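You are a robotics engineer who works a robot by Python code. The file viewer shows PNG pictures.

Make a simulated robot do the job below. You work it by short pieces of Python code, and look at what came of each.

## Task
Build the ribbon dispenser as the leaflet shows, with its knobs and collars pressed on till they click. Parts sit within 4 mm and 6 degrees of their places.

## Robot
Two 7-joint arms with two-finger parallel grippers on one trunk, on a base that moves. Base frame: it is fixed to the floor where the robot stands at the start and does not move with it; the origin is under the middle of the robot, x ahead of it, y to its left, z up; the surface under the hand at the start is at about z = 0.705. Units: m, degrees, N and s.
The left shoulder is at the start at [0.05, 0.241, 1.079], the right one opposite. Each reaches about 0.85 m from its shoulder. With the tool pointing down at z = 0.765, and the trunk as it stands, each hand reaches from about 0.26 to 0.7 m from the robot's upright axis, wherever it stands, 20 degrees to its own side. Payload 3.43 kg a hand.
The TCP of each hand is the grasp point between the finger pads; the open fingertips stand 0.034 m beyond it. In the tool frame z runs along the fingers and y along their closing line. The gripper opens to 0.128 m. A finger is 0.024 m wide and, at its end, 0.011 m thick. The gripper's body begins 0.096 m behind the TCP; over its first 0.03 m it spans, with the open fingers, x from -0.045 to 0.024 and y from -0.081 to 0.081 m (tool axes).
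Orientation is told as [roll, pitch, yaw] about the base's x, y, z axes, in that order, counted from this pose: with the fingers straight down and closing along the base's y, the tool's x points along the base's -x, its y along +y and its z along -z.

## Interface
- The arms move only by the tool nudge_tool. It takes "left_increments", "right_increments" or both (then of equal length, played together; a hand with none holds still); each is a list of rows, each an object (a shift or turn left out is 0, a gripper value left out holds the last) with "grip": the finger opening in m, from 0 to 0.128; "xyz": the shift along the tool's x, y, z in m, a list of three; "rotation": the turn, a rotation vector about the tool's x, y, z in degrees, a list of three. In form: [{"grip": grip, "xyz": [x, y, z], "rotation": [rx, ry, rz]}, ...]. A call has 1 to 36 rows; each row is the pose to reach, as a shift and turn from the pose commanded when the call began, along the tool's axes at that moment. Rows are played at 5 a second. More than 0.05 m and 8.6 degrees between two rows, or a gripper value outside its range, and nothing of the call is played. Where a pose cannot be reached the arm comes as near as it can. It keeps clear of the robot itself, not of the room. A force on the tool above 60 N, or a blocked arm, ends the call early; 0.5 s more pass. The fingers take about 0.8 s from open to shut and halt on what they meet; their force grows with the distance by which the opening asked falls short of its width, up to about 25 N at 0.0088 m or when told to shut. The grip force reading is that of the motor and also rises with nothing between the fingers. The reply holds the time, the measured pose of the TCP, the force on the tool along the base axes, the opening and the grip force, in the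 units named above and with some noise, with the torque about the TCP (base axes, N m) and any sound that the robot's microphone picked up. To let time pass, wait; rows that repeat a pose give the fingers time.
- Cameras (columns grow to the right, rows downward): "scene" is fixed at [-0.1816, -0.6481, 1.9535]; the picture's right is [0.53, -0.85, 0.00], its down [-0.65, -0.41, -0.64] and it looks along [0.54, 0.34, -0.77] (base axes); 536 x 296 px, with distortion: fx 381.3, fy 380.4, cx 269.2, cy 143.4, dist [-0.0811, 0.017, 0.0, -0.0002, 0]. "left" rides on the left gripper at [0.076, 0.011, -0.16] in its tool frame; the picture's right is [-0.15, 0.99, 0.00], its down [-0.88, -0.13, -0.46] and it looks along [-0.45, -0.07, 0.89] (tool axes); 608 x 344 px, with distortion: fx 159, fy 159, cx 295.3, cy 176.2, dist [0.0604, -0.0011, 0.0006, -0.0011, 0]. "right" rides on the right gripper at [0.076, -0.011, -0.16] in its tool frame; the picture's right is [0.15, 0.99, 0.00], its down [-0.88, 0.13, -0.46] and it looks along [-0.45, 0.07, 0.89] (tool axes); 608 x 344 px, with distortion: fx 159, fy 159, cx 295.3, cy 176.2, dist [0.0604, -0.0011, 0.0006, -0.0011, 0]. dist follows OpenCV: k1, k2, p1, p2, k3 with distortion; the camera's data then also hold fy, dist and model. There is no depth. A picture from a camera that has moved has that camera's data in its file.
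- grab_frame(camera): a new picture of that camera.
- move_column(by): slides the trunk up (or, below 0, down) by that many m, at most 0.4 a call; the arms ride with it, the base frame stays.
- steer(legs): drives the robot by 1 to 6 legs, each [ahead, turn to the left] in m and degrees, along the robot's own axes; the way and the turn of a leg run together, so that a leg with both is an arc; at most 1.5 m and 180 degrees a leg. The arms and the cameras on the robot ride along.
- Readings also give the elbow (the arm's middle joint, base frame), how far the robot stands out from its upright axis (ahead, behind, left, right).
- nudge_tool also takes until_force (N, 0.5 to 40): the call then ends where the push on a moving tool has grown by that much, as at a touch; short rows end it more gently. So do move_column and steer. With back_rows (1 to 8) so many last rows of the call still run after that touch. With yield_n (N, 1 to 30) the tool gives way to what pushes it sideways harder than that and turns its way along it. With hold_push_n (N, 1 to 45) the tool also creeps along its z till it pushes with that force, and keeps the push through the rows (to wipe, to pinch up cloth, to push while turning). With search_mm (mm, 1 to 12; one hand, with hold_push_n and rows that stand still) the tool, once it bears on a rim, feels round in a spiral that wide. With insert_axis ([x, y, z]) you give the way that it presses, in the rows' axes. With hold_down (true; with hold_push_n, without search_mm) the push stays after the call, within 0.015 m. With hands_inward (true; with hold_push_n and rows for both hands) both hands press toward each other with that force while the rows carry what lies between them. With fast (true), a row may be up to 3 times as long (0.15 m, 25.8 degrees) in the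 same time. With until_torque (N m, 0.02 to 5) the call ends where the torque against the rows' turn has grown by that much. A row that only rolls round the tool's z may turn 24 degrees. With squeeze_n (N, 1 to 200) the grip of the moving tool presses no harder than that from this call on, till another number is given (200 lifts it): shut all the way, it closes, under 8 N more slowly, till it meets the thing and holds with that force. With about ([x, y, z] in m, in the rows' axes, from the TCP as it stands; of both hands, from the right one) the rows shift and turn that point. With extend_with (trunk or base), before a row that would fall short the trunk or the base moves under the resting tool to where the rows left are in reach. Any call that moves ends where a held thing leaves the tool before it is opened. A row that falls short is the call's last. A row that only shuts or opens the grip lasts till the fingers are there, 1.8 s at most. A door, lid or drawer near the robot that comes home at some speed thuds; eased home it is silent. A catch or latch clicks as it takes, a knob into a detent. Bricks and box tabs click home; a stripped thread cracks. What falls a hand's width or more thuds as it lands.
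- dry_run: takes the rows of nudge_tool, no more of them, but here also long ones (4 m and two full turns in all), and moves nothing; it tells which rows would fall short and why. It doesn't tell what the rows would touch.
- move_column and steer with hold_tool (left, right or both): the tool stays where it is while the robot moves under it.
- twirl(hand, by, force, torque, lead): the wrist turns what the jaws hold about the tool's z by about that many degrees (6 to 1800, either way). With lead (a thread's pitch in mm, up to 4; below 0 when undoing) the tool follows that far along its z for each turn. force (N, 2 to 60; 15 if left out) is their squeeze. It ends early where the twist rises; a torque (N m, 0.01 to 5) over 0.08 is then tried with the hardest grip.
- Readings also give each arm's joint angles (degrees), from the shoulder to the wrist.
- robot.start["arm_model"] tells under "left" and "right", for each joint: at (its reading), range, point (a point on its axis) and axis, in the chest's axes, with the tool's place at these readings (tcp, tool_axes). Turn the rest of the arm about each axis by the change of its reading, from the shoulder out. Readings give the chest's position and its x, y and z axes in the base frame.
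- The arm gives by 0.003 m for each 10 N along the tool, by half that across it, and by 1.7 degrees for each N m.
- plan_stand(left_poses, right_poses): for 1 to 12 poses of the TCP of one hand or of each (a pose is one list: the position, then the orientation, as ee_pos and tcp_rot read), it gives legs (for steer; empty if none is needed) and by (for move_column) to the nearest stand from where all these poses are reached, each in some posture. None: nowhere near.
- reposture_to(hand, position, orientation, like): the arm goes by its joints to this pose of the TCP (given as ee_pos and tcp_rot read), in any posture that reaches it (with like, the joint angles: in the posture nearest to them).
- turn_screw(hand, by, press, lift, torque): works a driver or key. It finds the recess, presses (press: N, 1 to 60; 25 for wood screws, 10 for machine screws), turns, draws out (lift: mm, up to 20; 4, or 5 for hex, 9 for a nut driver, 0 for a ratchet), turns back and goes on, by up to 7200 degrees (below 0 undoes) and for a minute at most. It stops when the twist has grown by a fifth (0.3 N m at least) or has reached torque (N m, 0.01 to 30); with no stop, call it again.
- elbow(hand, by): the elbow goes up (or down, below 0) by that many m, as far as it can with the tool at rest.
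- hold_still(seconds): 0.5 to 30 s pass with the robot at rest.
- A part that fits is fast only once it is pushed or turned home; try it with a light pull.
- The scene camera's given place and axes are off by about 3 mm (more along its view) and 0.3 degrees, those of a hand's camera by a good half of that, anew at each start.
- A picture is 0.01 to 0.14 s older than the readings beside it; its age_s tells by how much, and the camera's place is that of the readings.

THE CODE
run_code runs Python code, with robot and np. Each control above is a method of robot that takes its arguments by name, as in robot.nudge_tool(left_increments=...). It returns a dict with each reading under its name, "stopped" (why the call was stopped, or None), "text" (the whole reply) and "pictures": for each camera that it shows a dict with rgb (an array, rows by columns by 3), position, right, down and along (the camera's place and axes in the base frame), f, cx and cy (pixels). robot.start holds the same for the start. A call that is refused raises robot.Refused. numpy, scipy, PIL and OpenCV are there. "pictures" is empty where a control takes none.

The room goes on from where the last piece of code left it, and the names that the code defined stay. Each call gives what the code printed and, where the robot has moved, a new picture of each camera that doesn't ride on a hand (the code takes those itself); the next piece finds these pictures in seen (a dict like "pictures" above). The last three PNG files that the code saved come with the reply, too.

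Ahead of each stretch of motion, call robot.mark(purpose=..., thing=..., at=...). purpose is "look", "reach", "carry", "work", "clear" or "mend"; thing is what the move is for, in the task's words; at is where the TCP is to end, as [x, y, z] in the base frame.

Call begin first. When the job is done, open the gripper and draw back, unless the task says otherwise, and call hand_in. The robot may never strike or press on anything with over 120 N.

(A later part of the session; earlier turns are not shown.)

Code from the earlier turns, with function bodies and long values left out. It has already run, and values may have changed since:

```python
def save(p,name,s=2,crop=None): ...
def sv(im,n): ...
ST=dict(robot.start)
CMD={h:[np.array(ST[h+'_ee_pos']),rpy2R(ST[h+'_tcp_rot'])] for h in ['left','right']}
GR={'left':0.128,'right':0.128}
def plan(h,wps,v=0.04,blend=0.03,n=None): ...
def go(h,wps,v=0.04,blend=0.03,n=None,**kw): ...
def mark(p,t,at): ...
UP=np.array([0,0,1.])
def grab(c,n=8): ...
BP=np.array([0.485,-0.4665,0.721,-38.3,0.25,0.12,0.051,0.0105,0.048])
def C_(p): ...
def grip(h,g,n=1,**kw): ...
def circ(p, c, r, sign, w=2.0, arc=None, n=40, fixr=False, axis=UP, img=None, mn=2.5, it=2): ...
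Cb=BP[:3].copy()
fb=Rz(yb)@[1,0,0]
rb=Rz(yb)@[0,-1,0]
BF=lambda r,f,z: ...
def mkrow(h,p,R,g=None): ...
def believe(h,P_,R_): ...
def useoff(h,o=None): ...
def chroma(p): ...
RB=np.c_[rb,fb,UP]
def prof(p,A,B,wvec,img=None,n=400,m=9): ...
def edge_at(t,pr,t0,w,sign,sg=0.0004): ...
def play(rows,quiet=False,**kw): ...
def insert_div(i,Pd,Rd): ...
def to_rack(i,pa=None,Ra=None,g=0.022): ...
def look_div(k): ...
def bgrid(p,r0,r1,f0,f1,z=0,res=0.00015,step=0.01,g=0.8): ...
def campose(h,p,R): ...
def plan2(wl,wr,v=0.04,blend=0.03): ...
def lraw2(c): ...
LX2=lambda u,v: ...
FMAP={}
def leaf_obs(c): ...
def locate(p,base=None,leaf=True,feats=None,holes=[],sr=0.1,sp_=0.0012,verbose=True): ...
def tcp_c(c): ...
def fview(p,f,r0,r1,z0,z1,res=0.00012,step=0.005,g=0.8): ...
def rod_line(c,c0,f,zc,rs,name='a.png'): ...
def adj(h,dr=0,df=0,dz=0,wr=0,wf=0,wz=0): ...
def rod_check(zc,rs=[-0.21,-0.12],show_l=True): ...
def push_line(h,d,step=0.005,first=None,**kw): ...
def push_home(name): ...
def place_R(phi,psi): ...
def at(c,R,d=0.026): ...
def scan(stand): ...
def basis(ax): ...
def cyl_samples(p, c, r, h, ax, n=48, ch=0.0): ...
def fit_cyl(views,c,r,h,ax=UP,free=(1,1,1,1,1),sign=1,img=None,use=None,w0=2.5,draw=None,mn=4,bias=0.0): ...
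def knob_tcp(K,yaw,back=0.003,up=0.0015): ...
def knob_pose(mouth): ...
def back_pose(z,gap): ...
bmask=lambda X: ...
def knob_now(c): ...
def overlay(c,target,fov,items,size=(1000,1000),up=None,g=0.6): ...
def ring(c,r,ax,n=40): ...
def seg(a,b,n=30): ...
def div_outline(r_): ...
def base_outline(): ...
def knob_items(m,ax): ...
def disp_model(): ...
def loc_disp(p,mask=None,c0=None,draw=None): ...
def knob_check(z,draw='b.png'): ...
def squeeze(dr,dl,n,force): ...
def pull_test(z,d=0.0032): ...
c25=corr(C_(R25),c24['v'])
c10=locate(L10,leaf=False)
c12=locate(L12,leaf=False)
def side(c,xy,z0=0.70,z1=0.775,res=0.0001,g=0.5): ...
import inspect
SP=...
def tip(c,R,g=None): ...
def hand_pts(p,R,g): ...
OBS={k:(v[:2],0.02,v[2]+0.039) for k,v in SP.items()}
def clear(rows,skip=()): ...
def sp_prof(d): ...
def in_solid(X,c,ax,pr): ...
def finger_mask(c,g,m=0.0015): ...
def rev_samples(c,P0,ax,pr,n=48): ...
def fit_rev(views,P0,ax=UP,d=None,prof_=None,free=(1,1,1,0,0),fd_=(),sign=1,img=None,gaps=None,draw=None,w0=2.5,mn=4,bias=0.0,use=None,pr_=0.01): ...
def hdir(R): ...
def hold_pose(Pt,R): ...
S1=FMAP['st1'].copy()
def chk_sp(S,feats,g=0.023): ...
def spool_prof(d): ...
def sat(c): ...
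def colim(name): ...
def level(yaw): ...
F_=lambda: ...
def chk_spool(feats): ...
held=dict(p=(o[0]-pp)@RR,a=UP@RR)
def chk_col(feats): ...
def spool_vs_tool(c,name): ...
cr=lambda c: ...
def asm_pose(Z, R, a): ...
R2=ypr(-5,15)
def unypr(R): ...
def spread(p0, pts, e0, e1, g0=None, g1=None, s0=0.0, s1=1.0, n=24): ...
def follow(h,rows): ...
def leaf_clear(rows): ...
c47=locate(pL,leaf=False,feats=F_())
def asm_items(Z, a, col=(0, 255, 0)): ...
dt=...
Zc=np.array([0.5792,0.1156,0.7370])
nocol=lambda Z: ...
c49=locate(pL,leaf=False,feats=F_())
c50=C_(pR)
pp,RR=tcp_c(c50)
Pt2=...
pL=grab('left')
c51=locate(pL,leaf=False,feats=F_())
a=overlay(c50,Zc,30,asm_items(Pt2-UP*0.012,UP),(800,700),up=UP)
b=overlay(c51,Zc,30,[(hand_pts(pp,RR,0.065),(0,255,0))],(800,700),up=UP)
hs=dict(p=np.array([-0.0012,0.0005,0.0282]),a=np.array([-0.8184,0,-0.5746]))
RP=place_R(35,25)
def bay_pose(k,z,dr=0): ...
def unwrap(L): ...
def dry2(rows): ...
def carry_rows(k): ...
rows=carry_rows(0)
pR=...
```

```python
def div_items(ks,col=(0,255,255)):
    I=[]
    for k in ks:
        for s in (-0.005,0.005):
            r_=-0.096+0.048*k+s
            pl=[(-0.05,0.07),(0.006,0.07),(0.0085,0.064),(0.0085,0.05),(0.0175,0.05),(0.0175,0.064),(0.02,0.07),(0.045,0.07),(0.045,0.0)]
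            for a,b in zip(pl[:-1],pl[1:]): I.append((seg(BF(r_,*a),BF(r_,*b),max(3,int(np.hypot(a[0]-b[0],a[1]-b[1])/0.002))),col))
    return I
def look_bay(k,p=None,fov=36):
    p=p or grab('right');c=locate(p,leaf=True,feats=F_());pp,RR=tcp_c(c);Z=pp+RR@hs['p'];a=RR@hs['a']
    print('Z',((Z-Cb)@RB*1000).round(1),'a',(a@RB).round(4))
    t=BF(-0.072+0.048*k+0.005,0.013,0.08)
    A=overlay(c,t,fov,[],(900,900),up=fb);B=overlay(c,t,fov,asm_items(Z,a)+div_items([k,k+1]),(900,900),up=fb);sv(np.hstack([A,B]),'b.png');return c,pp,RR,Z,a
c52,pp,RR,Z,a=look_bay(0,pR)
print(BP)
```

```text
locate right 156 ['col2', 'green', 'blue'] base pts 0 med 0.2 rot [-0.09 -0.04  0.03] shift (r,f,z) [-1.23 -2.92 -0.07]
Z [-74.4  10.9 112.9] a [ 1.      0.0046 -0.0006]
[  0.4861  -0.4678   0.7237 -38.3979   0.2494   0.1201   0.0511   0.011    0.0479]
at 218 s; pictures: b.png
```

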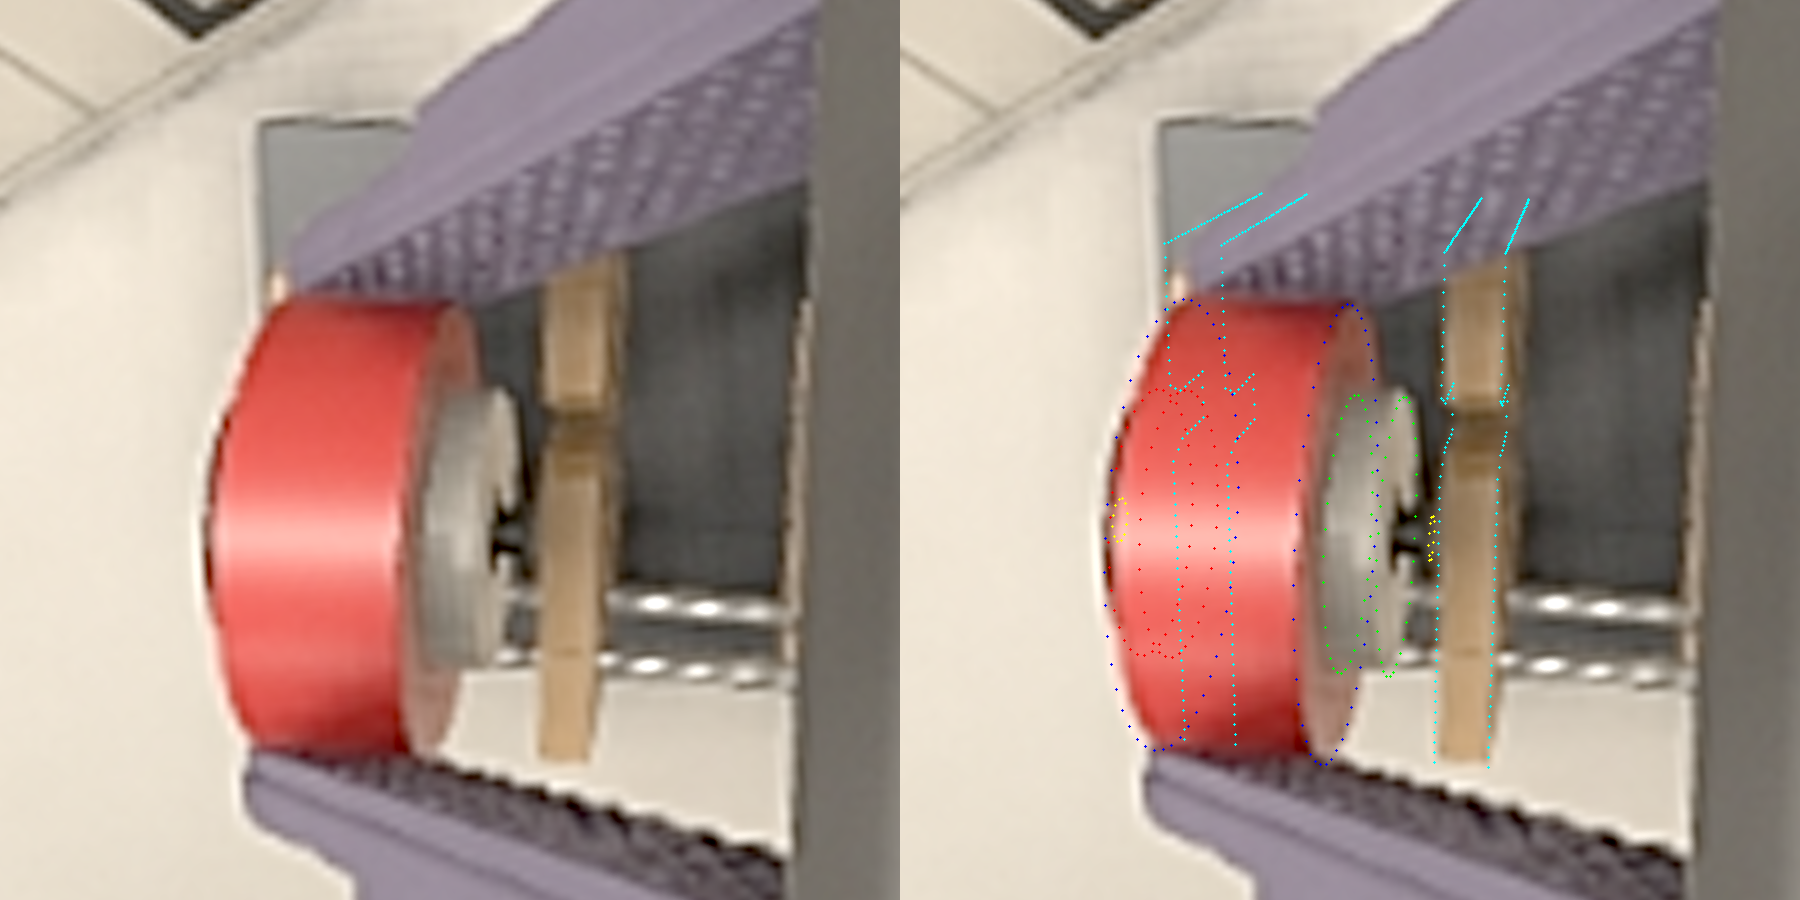

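```python
def base_items(col=(255,0,255)):
    L,W=BP[4]/2,BP[5]/2;c=[(-L,-W),(-L,W),(L,W),(L,-W),(-L,-W)];return [(seg(BF(*a,0),BF(*b,0),int(np.hypot(a[0]-b[0],a[1]-b[1])/0.003)),col) for a,b in zip(c[:-1],c[1:])]
A=overlay(c52,BF(-0.11,0.045,0.02),16,base_items()+div_items([0]),(800,800),up=fb)
B=overlay(c52,BF(-0.048,0.013,0.065),10,div_items([1]),(800,800),up=fb)
sv(np.hstack([A,B]),'b.png')
cR=locate(pR0,leaf=True,feats=[]) if 'pR0' in globals() else None
sv(overlay(c25,BF(0.06,0.013,0.06),30,div_items([2,3,4])+base_items(),(1000,1000),up=fb),'a.png')
```

```text
at 218 s; pictures: b.png, a.png
```

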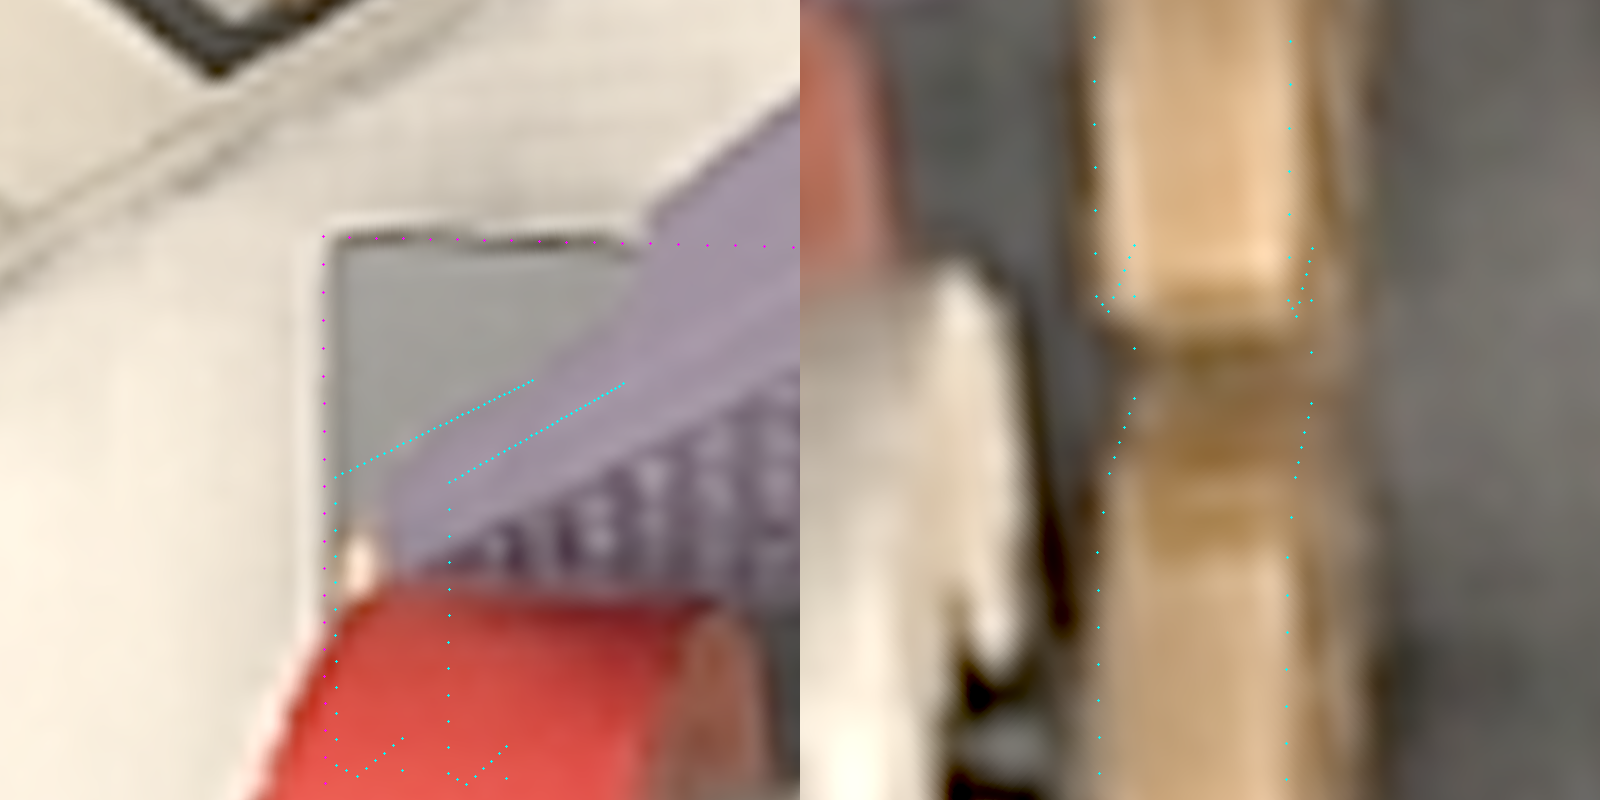

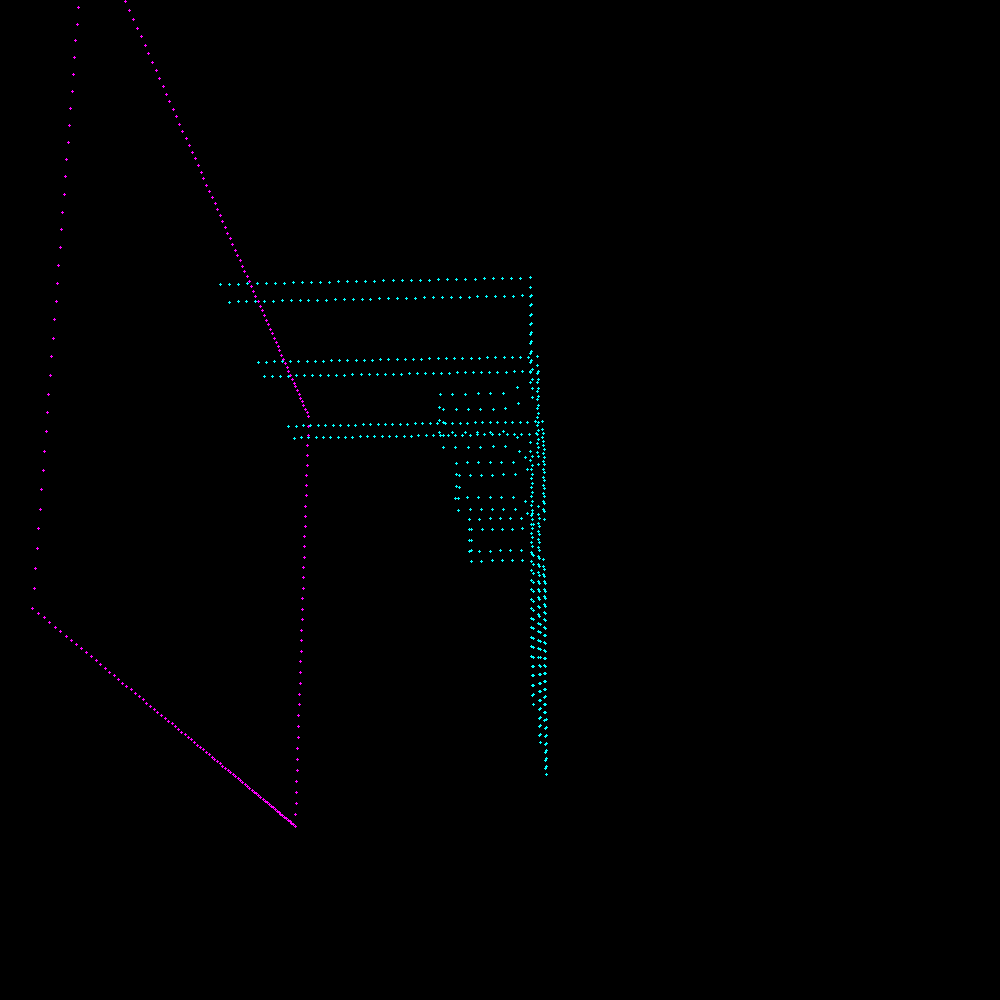

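```python
hs['p']=hs['p']+np.array([0,0.0007,0])
believe('right',pp,RR)
def bay_pose(k,z,dr=0): return BF(-0.072+0.0479*k-0.002+dr,0.013,z)-RP@hs['p'],RP
r=play({'right':[(*bay_pose(0,z),None) for z in (0.107,0.099,0.0945)]},until_force=4)
c53,pp,RR,Z,a=look_bay(0,fov=30)
```

```text
right pos [0.5395, -0.4364, 0.8418] rot [-29.5, 31.2, -144.9] F [0.2, -0.4, -1.3] T [-0.02, 0.0, 0.0] gap 0.063 gf 24.4 J [73, 79, -84, 109, -56, 64, -33]
  t 219.3 []
locate right 140 ['col2', 'green', 'blue'] base pts 0 med 0.26 rot [-0.06 -0.04  0.06] shift (r,f,z) [-1.17 -1.51  0.14]
Z [-74.1  11.8  95.7] a [ 1.     -0.0004  0.0045]
at 219 s; pictures: scene, b.png
```

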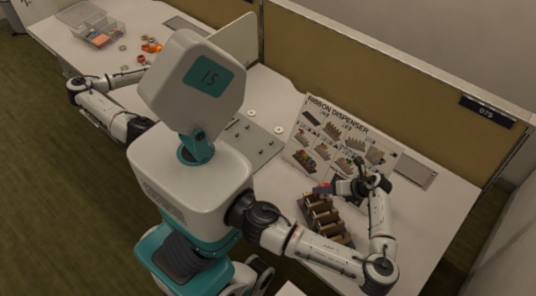

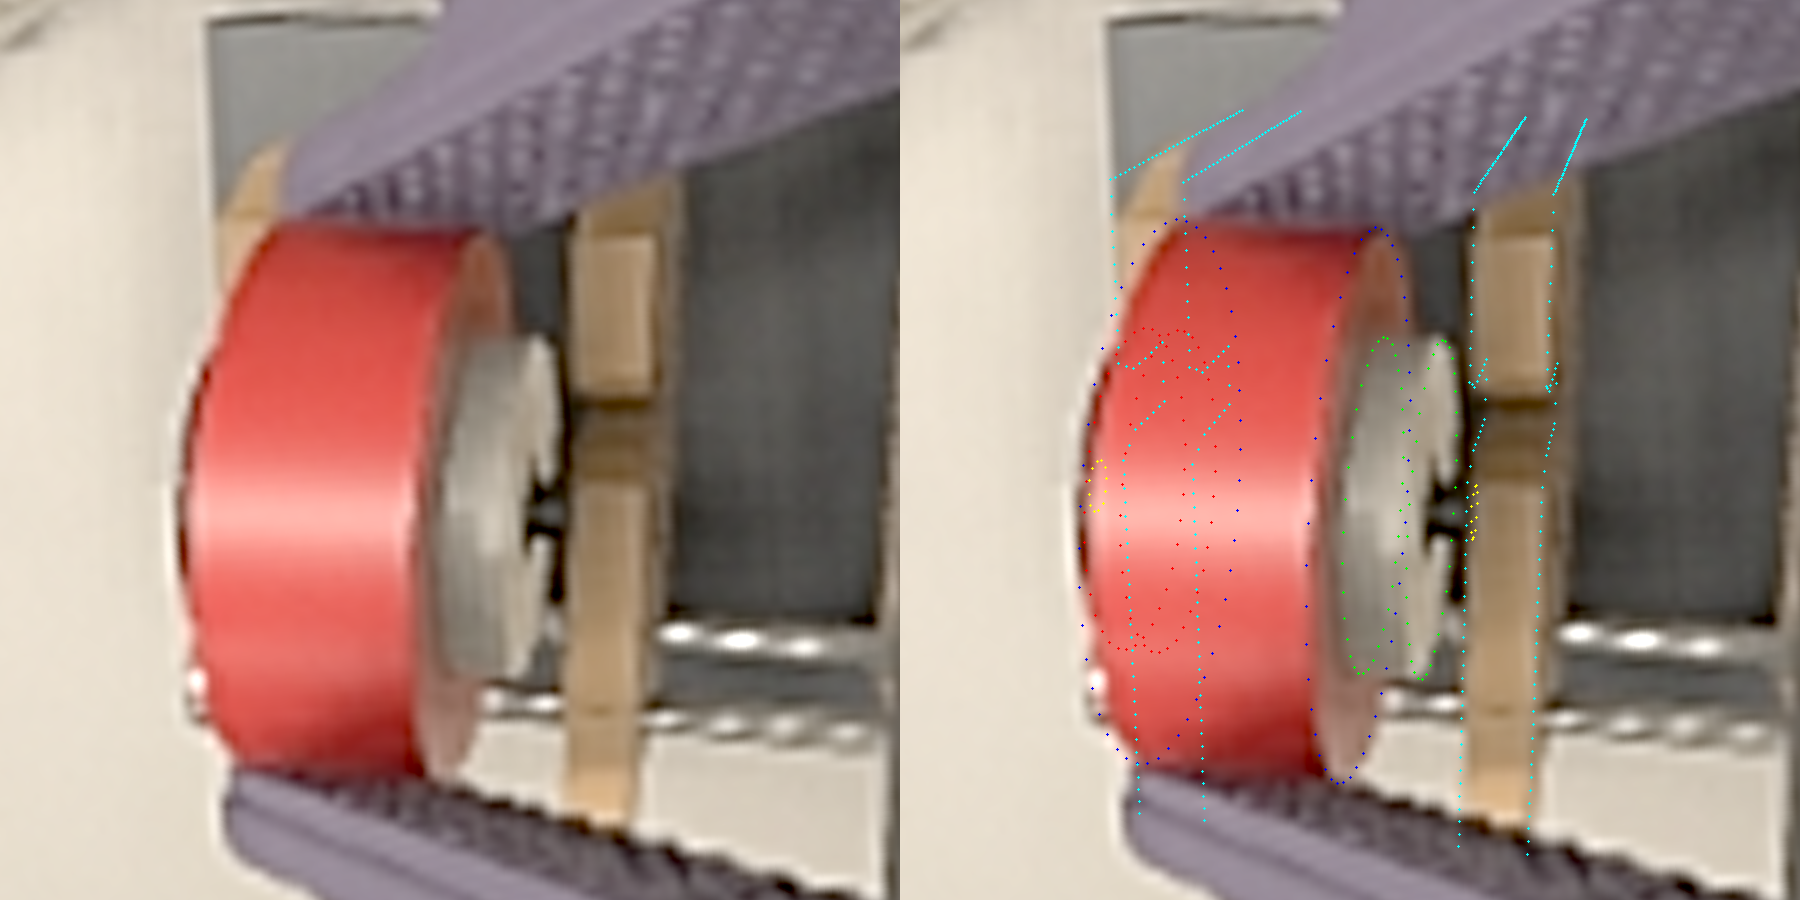

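```python
def r_edge(c,r0,f,z,sign,img=None,w=0.002,hw=0.003):
    t,pr=prof(c,BF(r0-0.006,f,z),BF(r0+0.006,f,z),fb*hw,img);return round((r0-0.006+edge_at(t,pr,0.006,w,sign))*1000,2)
for c in (c53,c52):
    ch=chroma(c)
    print('d0 left',[r_edge(c,-0.1008,f,0.07,1,ch,hw=0.002) for f in (0.030,0.034,0.037)],[r_edge(c,-0.1008,f,0.07,1,None,hw=0.002) for f in (0.034,0.037)],'base end',r_edge(c,-0.1247,0.05,0,-1))
    print('d1 left',[r_edge(c,-0.0529,f,0.07,1,ch) for f in (0.03,0.0,-0.01,-0.035)],[r_edge(c,-0.0529,f,0.07,1) for f in (0.03,0.0,-0.01)],'right',[r_edge(c,-0.0429,f,0.07,-1) for f in (0.03,0.0,-0.01)])
# collar's face: near rim and far rim
Zm=(Z-Cb)@RB;v=(c53['position']-Z);v-=rb*(v@rb);v/=np.linalg.norm(v)
for nm,o_ in [('near',v*0.02),('far',-v*0.02),('near+',v*0.0173+np.cross(rb,v)*0.01),('near-',v*0.0173-np.cross(rb,v)*0.01),('far+',-v*0.0141+np.cross(rb,v)*0.0141),('far-',-v*0.0141-np.cross(rb,v)*0.0141)]:
    q=(Z+o_-Cb)@RB;print(nm,r_edge(c53,Zm[0]+0.0202,q[1],q[2],1,hw=0.001),r_edge(c53,Zm[0]+0.0202,q[1],q[2],-1,hw=0.001))
q=(Z+v*0.02-Cb)@RB;print('flange',r_edge(c53,Zm[0]-0.0165,q[1],q[2],-1,hw=0.002))
sv(np.hstack([overlay(c53,BF(-0.1,0.033,0.07),8,div_items([0]),(700,700)),overlay(c53,Z+v*0.02-rb*0.016,8,asm_items(Z,a),(700,700))]),'a.png')
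cR0=loc_disp(pR_start) if 'pR_start' in globals() else None
```

```text
d0 left [-99.61, -98.93, -99.85] [-99.24, -98.94] base end -124.86
d1 left [-52.85, -51.82, -52.11, -52.33] [-52.86, -52.12, -52.63] right [-43.07, -42.61, -42.48]
d0 left [-102.75, -100.8, -100.74] [-99.88, -99.95] base end -124.89
d1 left [-52.76, -52.64, -52.67, -52.29] [-52.69, -53.17, -52.87] right [-42.64, -42.67, -42.74]
near -57.52 -52.74
far -51.17 -53.18
near+ -54.29 -50.11
near- -56.74 -53.19
far+ -53.01 -54.51
far- -50.33 -53.79
flange -91.48
at 219 s; pictures: a.png
```

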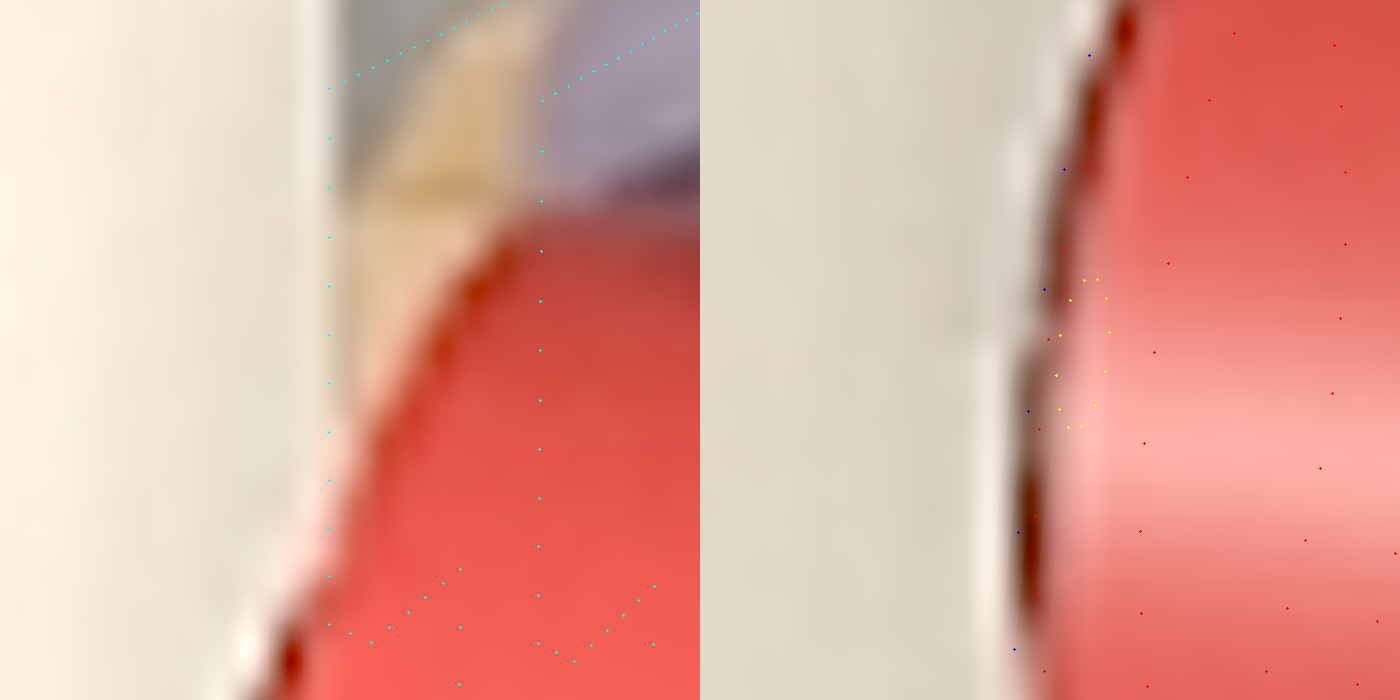

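```python
believe('right',pp,RR)
r=play({'right':[(*bay_pose(0,z,0.0003),None) for z in (0.093,0.089,0.085,0.080,0.074,0.068,0.062,0.057,0.0535)]},until_force=3)
c54,pp,RR,Z,a=look_bay(0,fov=34)
```

```text
right pos [0.5426, -0.4364, 0.8307] rot [-29.4, 31.2, -144.7] F [-0.1, 0.3, -1.3] T [-0.01, 0.03, 0.0] gap 0.063 gf 25.3 J [72, 79, -84, 108, -57, 62, -34]
  t 220.8 ["stopped in row 5 (right hand): the force on the tool changed by as much as was asked; the commanded pose now lies on the row's line, as far along as the tool got"]
locate right 129 ['col2', 'green'] base pts 0 med 0.23 rot [ 0.07 -0.11  0.08] shift (r,f,z) [-1.08 -2.17 -0.27]
Z [-74.6  13.7  85.1] a [ 1.     -0.0018  0.0053]
at 221 s; pictures: scene, b.png
```

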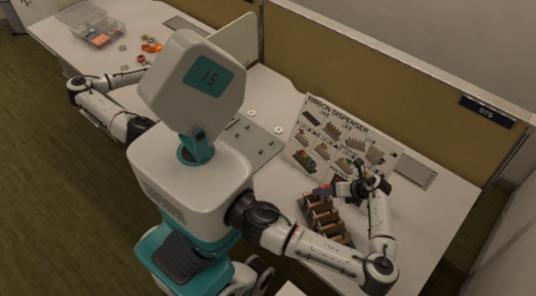

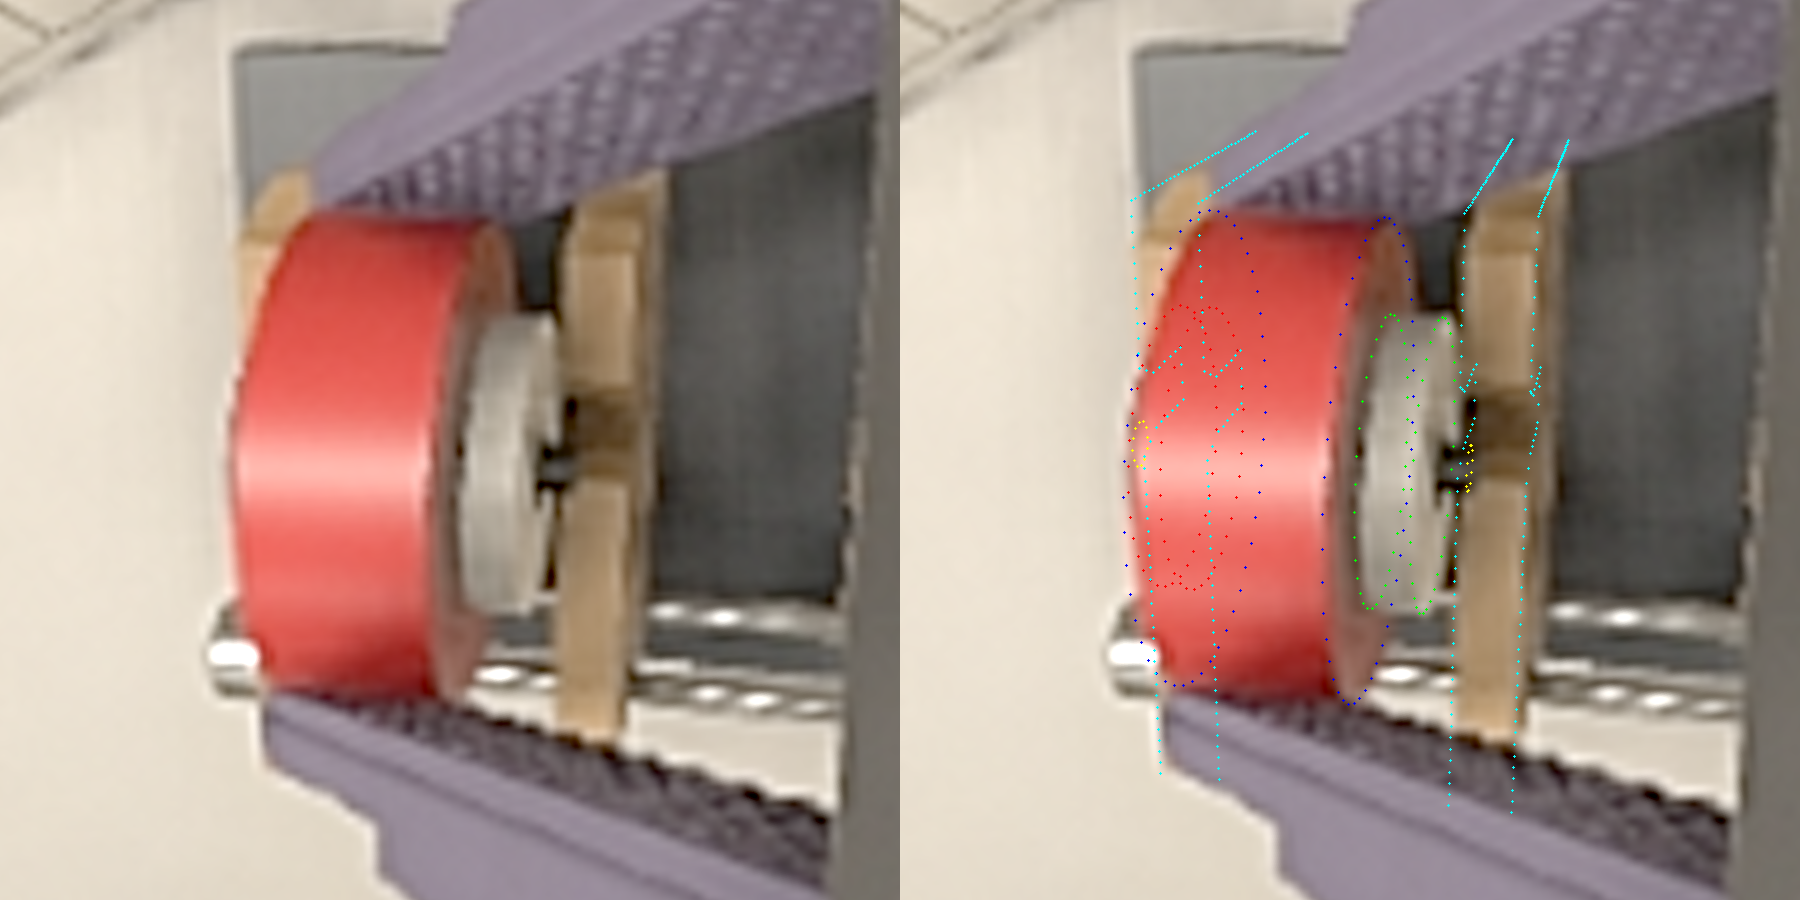

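```python
believe('right',pp,RR)
r=play({'right':[(*bay_pose(0,z,0.0007),None) for z in (0.085,0.082,0.078,0.073,0.068,0.063,0.058,0.0535)]},until_force=3.5)
c55,pp,RR,Z,a=look_bay(0,fov=34)
```

```text
right pos [0.5395, -0.4377, 0.7979] rot [-30.0, 31.7, -145.1] F [0.7, -0.9, 0.2] T [-0.04, 0.0, 0.03] gap 0.063 gf 24.4 J [68, 78, -85, 106, -56, 59, -39]
  t 222.8 []
locate right 98 ['col2', 'green'] base pts 0 med 0.3 rot [ 0.01 -0.08  0.07] shift (r,f,z) [ 0.13 -2.25 -0.12]
Z [-73.   12.2  53. ] a [ 0.9999 -0.0016 -0.0065]
at 223 s; pictures: scene, b.png
```

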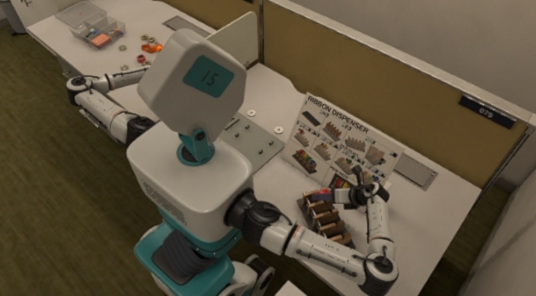

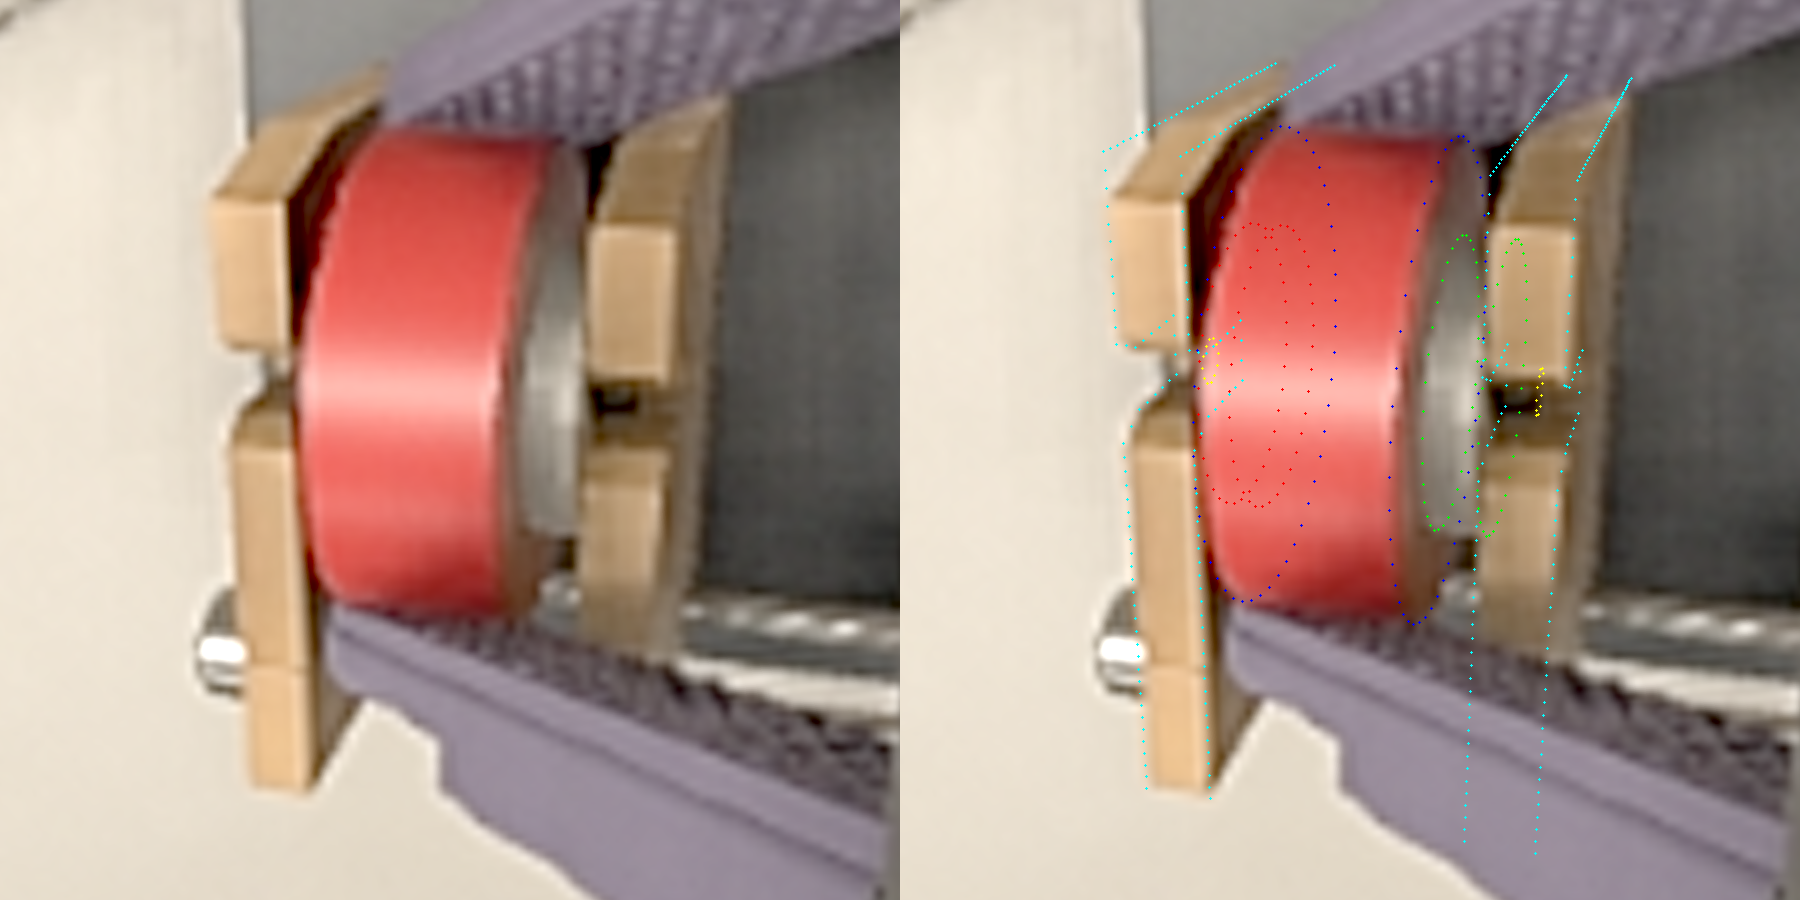

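```python
believe('right',pp,RR)
mark('clear','red spool',pp-RR[:,2]*0.075)
r=grip('right',0.072)
r=go('right',[(pp-RR[:,2]*0.045,RR),(pp-RR[:,2]*0.06+UP*0.025,RR)],v=0.025,blend=0.015)
del OBS['st'],OBS['stp']
pR=grab('right');c56=locate(pR,leaf=True,feats=F_())
Zr=BF(-0.074,0.013,0.0535)
t=BF(-0.06,0.013,0.06);sv(np.hstack([overlay(c56,t,30,[],(900,900)),overlay(c56,t,30,asm_items(Zr,rb)+div_items([0,1]),(900,900))]),'b.png')
pL=grab('left');c57=locate(pL,leaf=False)
P2,a2,_=fit_rev([c57,c47,c10,c12],SP['sp2']+UP*0.0015,free=(1,1,1,1,1),gaps=[0.05,0.05,None,None],draw='a.png',w0=3.5)
P2,a2,_=fit_rev([c57],np.r_[P2[:2],0.7235],free=(1,1,0,0,0),gaps=[0.05])
o=circ(c57,[0.605,0.275,0.720],0.0037,1,2.5);print(o)
```

```text
right pos [0.5394, -0.4376, 0.7979] rot [-30.0, 31.7, -145.1] F [0.8, -0.2, 0.5] T [0.0, 0.0, -0.03] gap 0.0722 gf 0.1 J [68, 78, -85, 106, -56, 59, -39]
  t 223.6 []
right pos [0.5348, -0.4789, 0.8686] rot [-30.0, 31.7, -145.1] F [-0.4, 0.8, -0.3] T [-0.01, 0.01, 0.0] gap 0.0722 gf 0.1 J [73, 83, -79, 105, -52, 71, -38]
  t 225.1 []
locate right 157 ['col2', 'green', 'blue'] base pts 0 med 0.18 rot [-0.05 -0.01  0.06] shift (r,f,z) [-0.16 -2.14 -0.84]
locate left 6 ['st1', 'st2', 'st3', 'col4', 'blue', 'yellow'] base pts 0 med 1.13 rot [-0.01  0.08 -0.2 ] shift (r,f,z) [ 1.03 -1.92  0.41]
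fit [0.6305 0.2986 0.7237] ax [0.    0.006 1.   ] d  n [72, 72, 60, 66] med 0.1 sd [0.04 0.04 0.12 0.14 0.12]
fit [0.6304 0.2985 0.7235] ax [0. 0. 1.] d  n [72] med 0.1 sd [0.1  0.08]
(array([0.6044, 0.2747, 0.72  ]), np.float64(0.0035453496588491095), np.float64(0.035412199015667), np.float64(1.0))
at 225 s; pictures: scene, b.png, a.png
```

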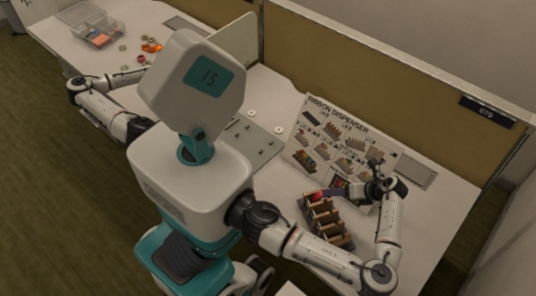

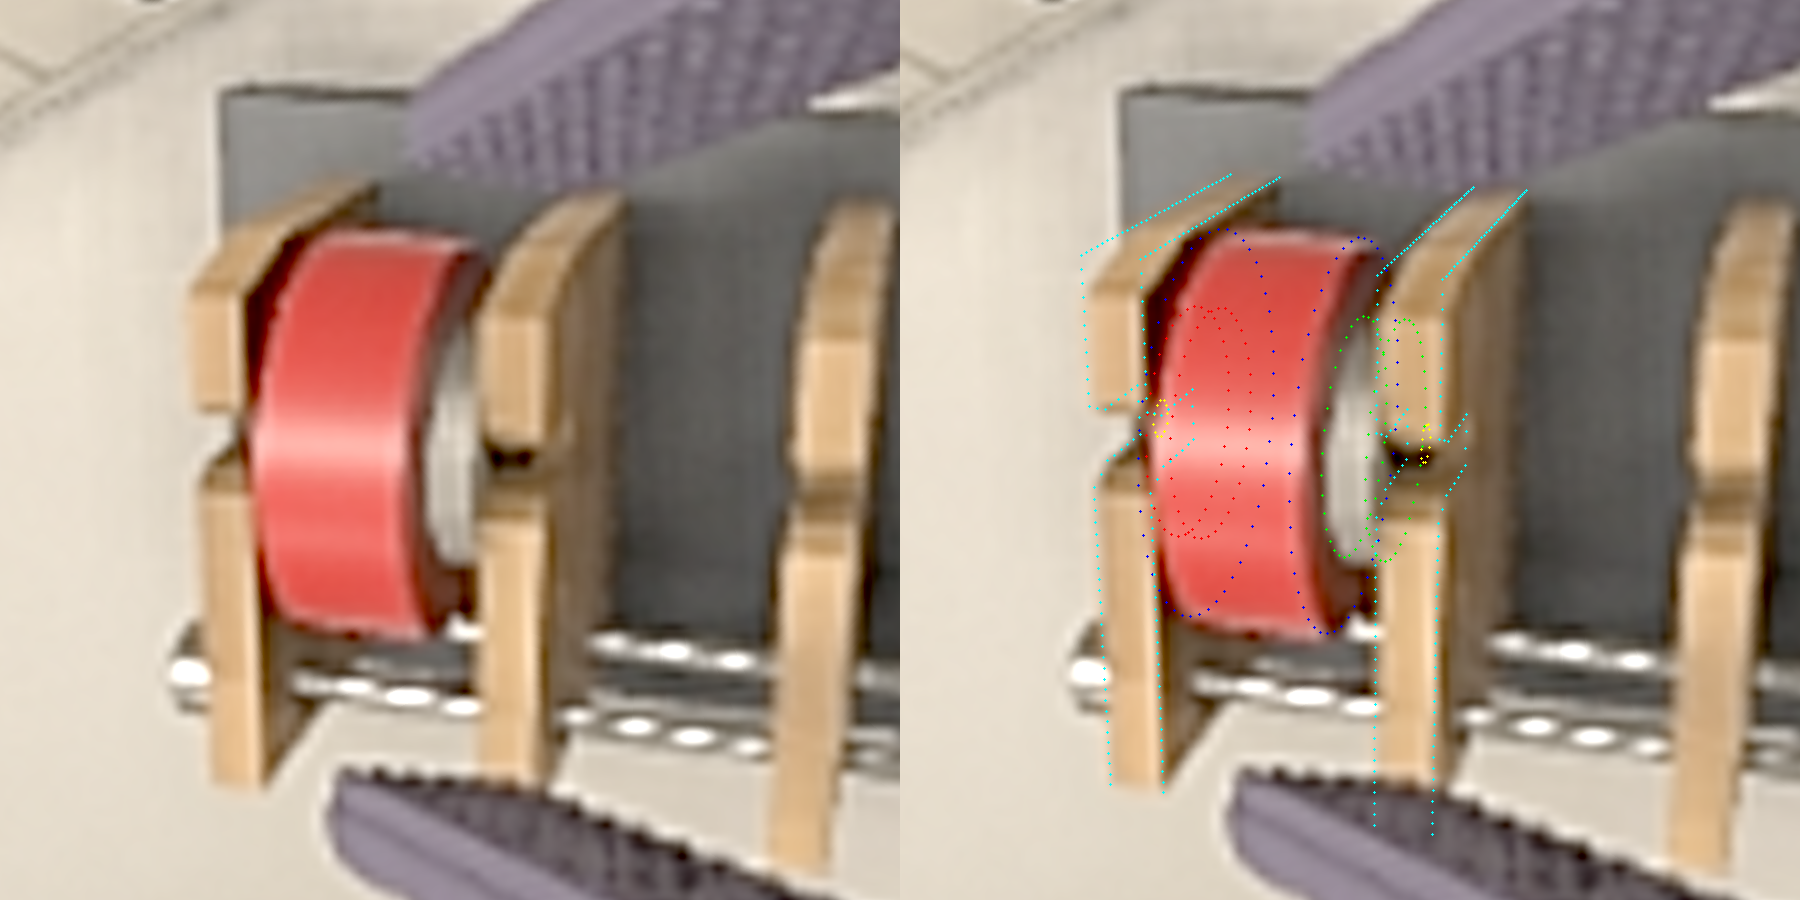

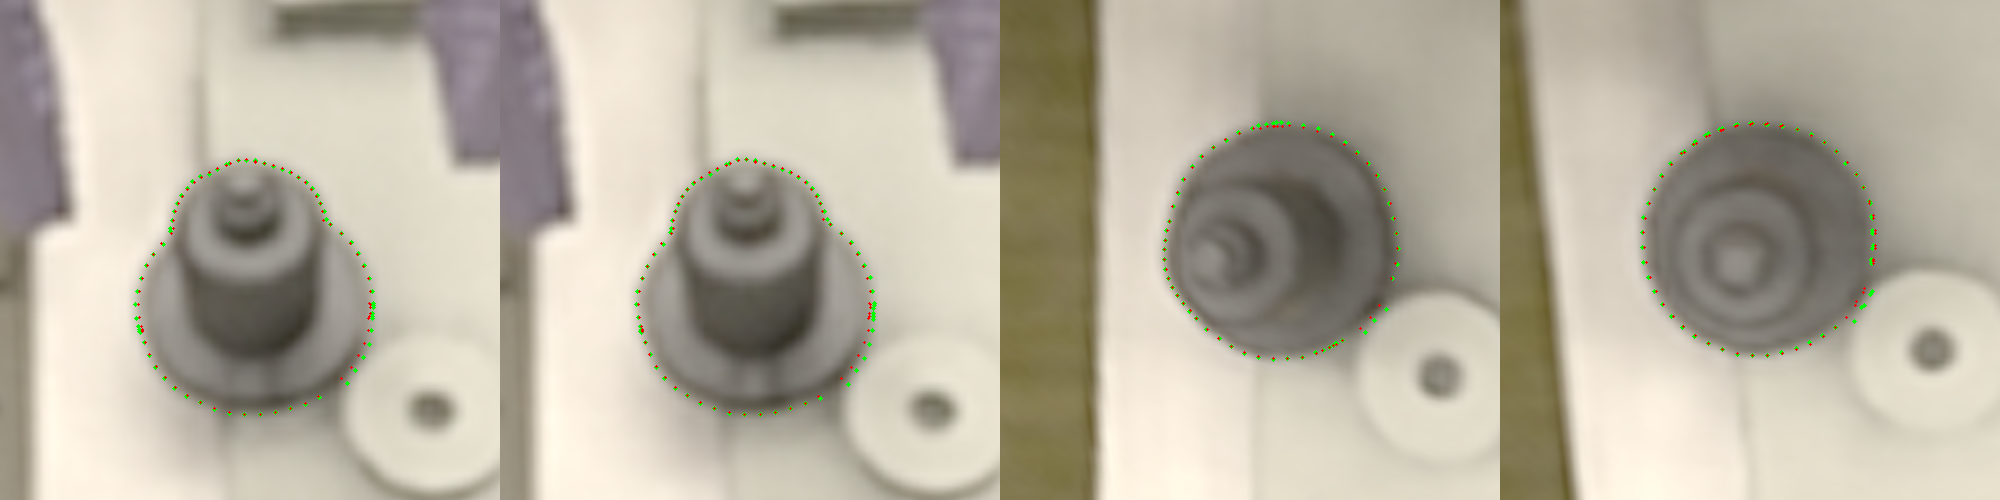

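```python
FMAP['st4']=np.array([0.6045,0.2748,0.720]);SP['sp2']=P2
believe('left',*tcp_c(c57))
def to_spindle(P,R,c_feats=None,up=0.03):
    tg=tip(P+UP*0.007+hdir(R)*0.002,R,0.034)
    mark('reach','spindle',tg[0])
    r=go('left',[(tg[0]+UP*up,R,0.042),tg],v=0.02,blend=0.01)
    p=grab('left');c=locate(p,leaf=False,feats=c_feats);pp,RR=tcp_c(c)
    Pb,_,_=fit_rev([c],P,free=(1,1,0,0,0),gaps=[0.034],draw='a.png')
    e=(Pb+UP*0.015-pp)@RR;print('spindle in tool',(e*1000).round(1),(pp-tg[0]).round(4));believe('left',pp,RR);return c,Pb,e
c58,Pb_,e=to_spindle(P2,R2)
```

```text
left pos [0.6257, 0.2969, 0.7635] rot [0.0, -14.8, -5.2] F [0.0, -0.3, -0.3] T [0.01, 0.01, -0.04] gap 0.0389 gf 0.0 J [60, 94, -79, 110, 79, -58, 22]
  t 226.5 []
locate left 7 ['st1', 'st2', 'st3', 'col4', 'blue', 'yellow', 'st4'] base pts 0 med 1.09 rot [-0.01  0.2  -0.19] shift (r,f,z) [ 1.54 -1.69  0.47]
fit [0.6308 0.2987 0.7235] ax [0. 0. 1.] d  n [58] med 0.1 sd [0.09 0.07]
spindle in tool [-0.5  0.4 26.2] [-0.0001 -0.0002  0.0003]
at 227 s; pictures: scene, a.png
```

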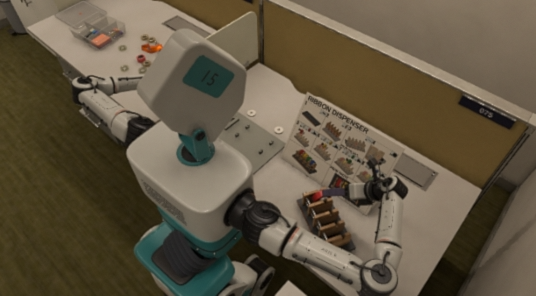

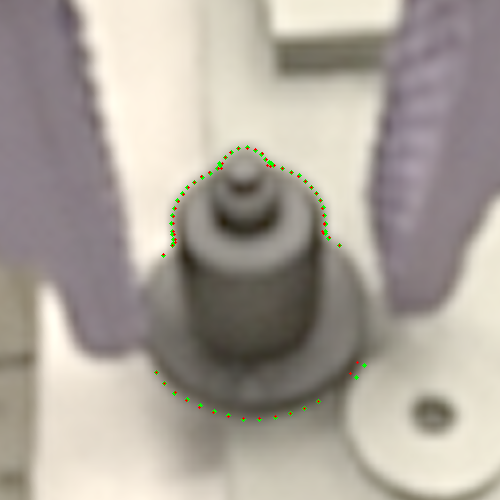

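```python
def take_spindle(P,e):
    global held
    pp,RR=CMD['left'];q=pp+RR[:,1]*(e[1]+0.00045)
    r=play({'left':[(q,RR,GR['left']),(q,RR,0.0)]})
    p=grab('left');c=locate(p,leaf=False);pp,RR=tcp_c(c)
    Pg,ag,_=fit_rev([c],P,free=(1,1,0,1,1),gaps=[0.023],draw='a.png')
    Pg0,_,_=fit_rev([c],P,free=(1,1,0,0,0),gaps=[0.023])
    a=(0.5*ag+0.5*UP)@RR;a[1]=0;a/=np.linalg.norm(a)
    held=dict(p=((Pg+Pg0)/2-pp)@RR,a=a);print(held,ag@RR,UP@RR);believe('left',pp,RR);return r,np.degrees(np.arccos(ag[2]))
r,tl=take_spindle(Pb_,e)
if 0.021<r['left_finger_gap']<0.025 and tl<3:
    del OBS['sp2'];useoff('left');pp,RR=CMD['left'];Rl=level(-55)
    t1=hold_pose(S1+UP*(0.0097+0.008),Rl)
    mark('carry','spindle',t1[0]-UP*0.013)
    keep=CMD['left']
    r=go('left',[(pp+UP*0.022,RR),((pp+t1[0])/2+UP*0.03,level(-30)),(t1[0]+UP*0.015,Rl),t1],v=0.04,blend=0.02)
    c59,pp,RR,Pg=chk_sp(S1,F_())
```

```text
left pos [0.626, 0.2991, 0.7634] rot [0.1, -14.8, -5.2] F [-0.7, 0.6, 0.3] T [-0.01, 0.01, 0.03] gap 0.0233 gf 25.2 J [60, 94, -79, 110, 79, -58, 22]
  t 227.2 []
locate left 7 ['st1', 'st2', 'st3', 'col4', 'blue', 'yellow', 'st4'] base pts 0 med 1.04 rot [-0.02  0.18 -0.26] shift (r,f,z) [ 1.51 -1.89  1.01]
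fit [0.6307 0.2981 0.7235] ax [0.008 0.016 1.   ] d  n [37] med 0.09 sd [0.16 0.18 0.27 0.27]
fit [0.6309 0.2984 0.7235] ax [0. 0. 1.] d  n [38] med 0.11 sd [0.09 0.12]
{'p': array([ 0.0029, -0.0008,  0.0406]), 'a': array([-0.2584,  0.    , -0.966 ])} [-0.2616  0.0164 -0.965 ] [-0.2552 -0.0002 -0.9669]
left pos [0.5732, 0.1211, 0.7767] rot [-0.4, -14.6, -55.1] F [0.0, 0.0, 0.0] T [0.04, 0.0, 0.0] gap 0.0233 gf 24.8 J [58, 84, -74, 129, 79, -66, -3]
  t 229.7 []
locate left 6 ['st2', 'st3', 'col2', 'green', 'blue', 'st4'] base pts 0 med 0.6 rot [ 0.02  0.13 -0.28] shift (r,f,z) [ 1.71 -0.63  0.96]
fit [0.5759 0.1143 0.7375] ax [0.011 0.    1.   ] d  n [36] med 0.11 sd [0.1  0.11]
spindle in tool [ 3.  -0.4 40.5] off [-0.002  -0.001   0.0171]
at 230 s; pictures: scene, a.png
```

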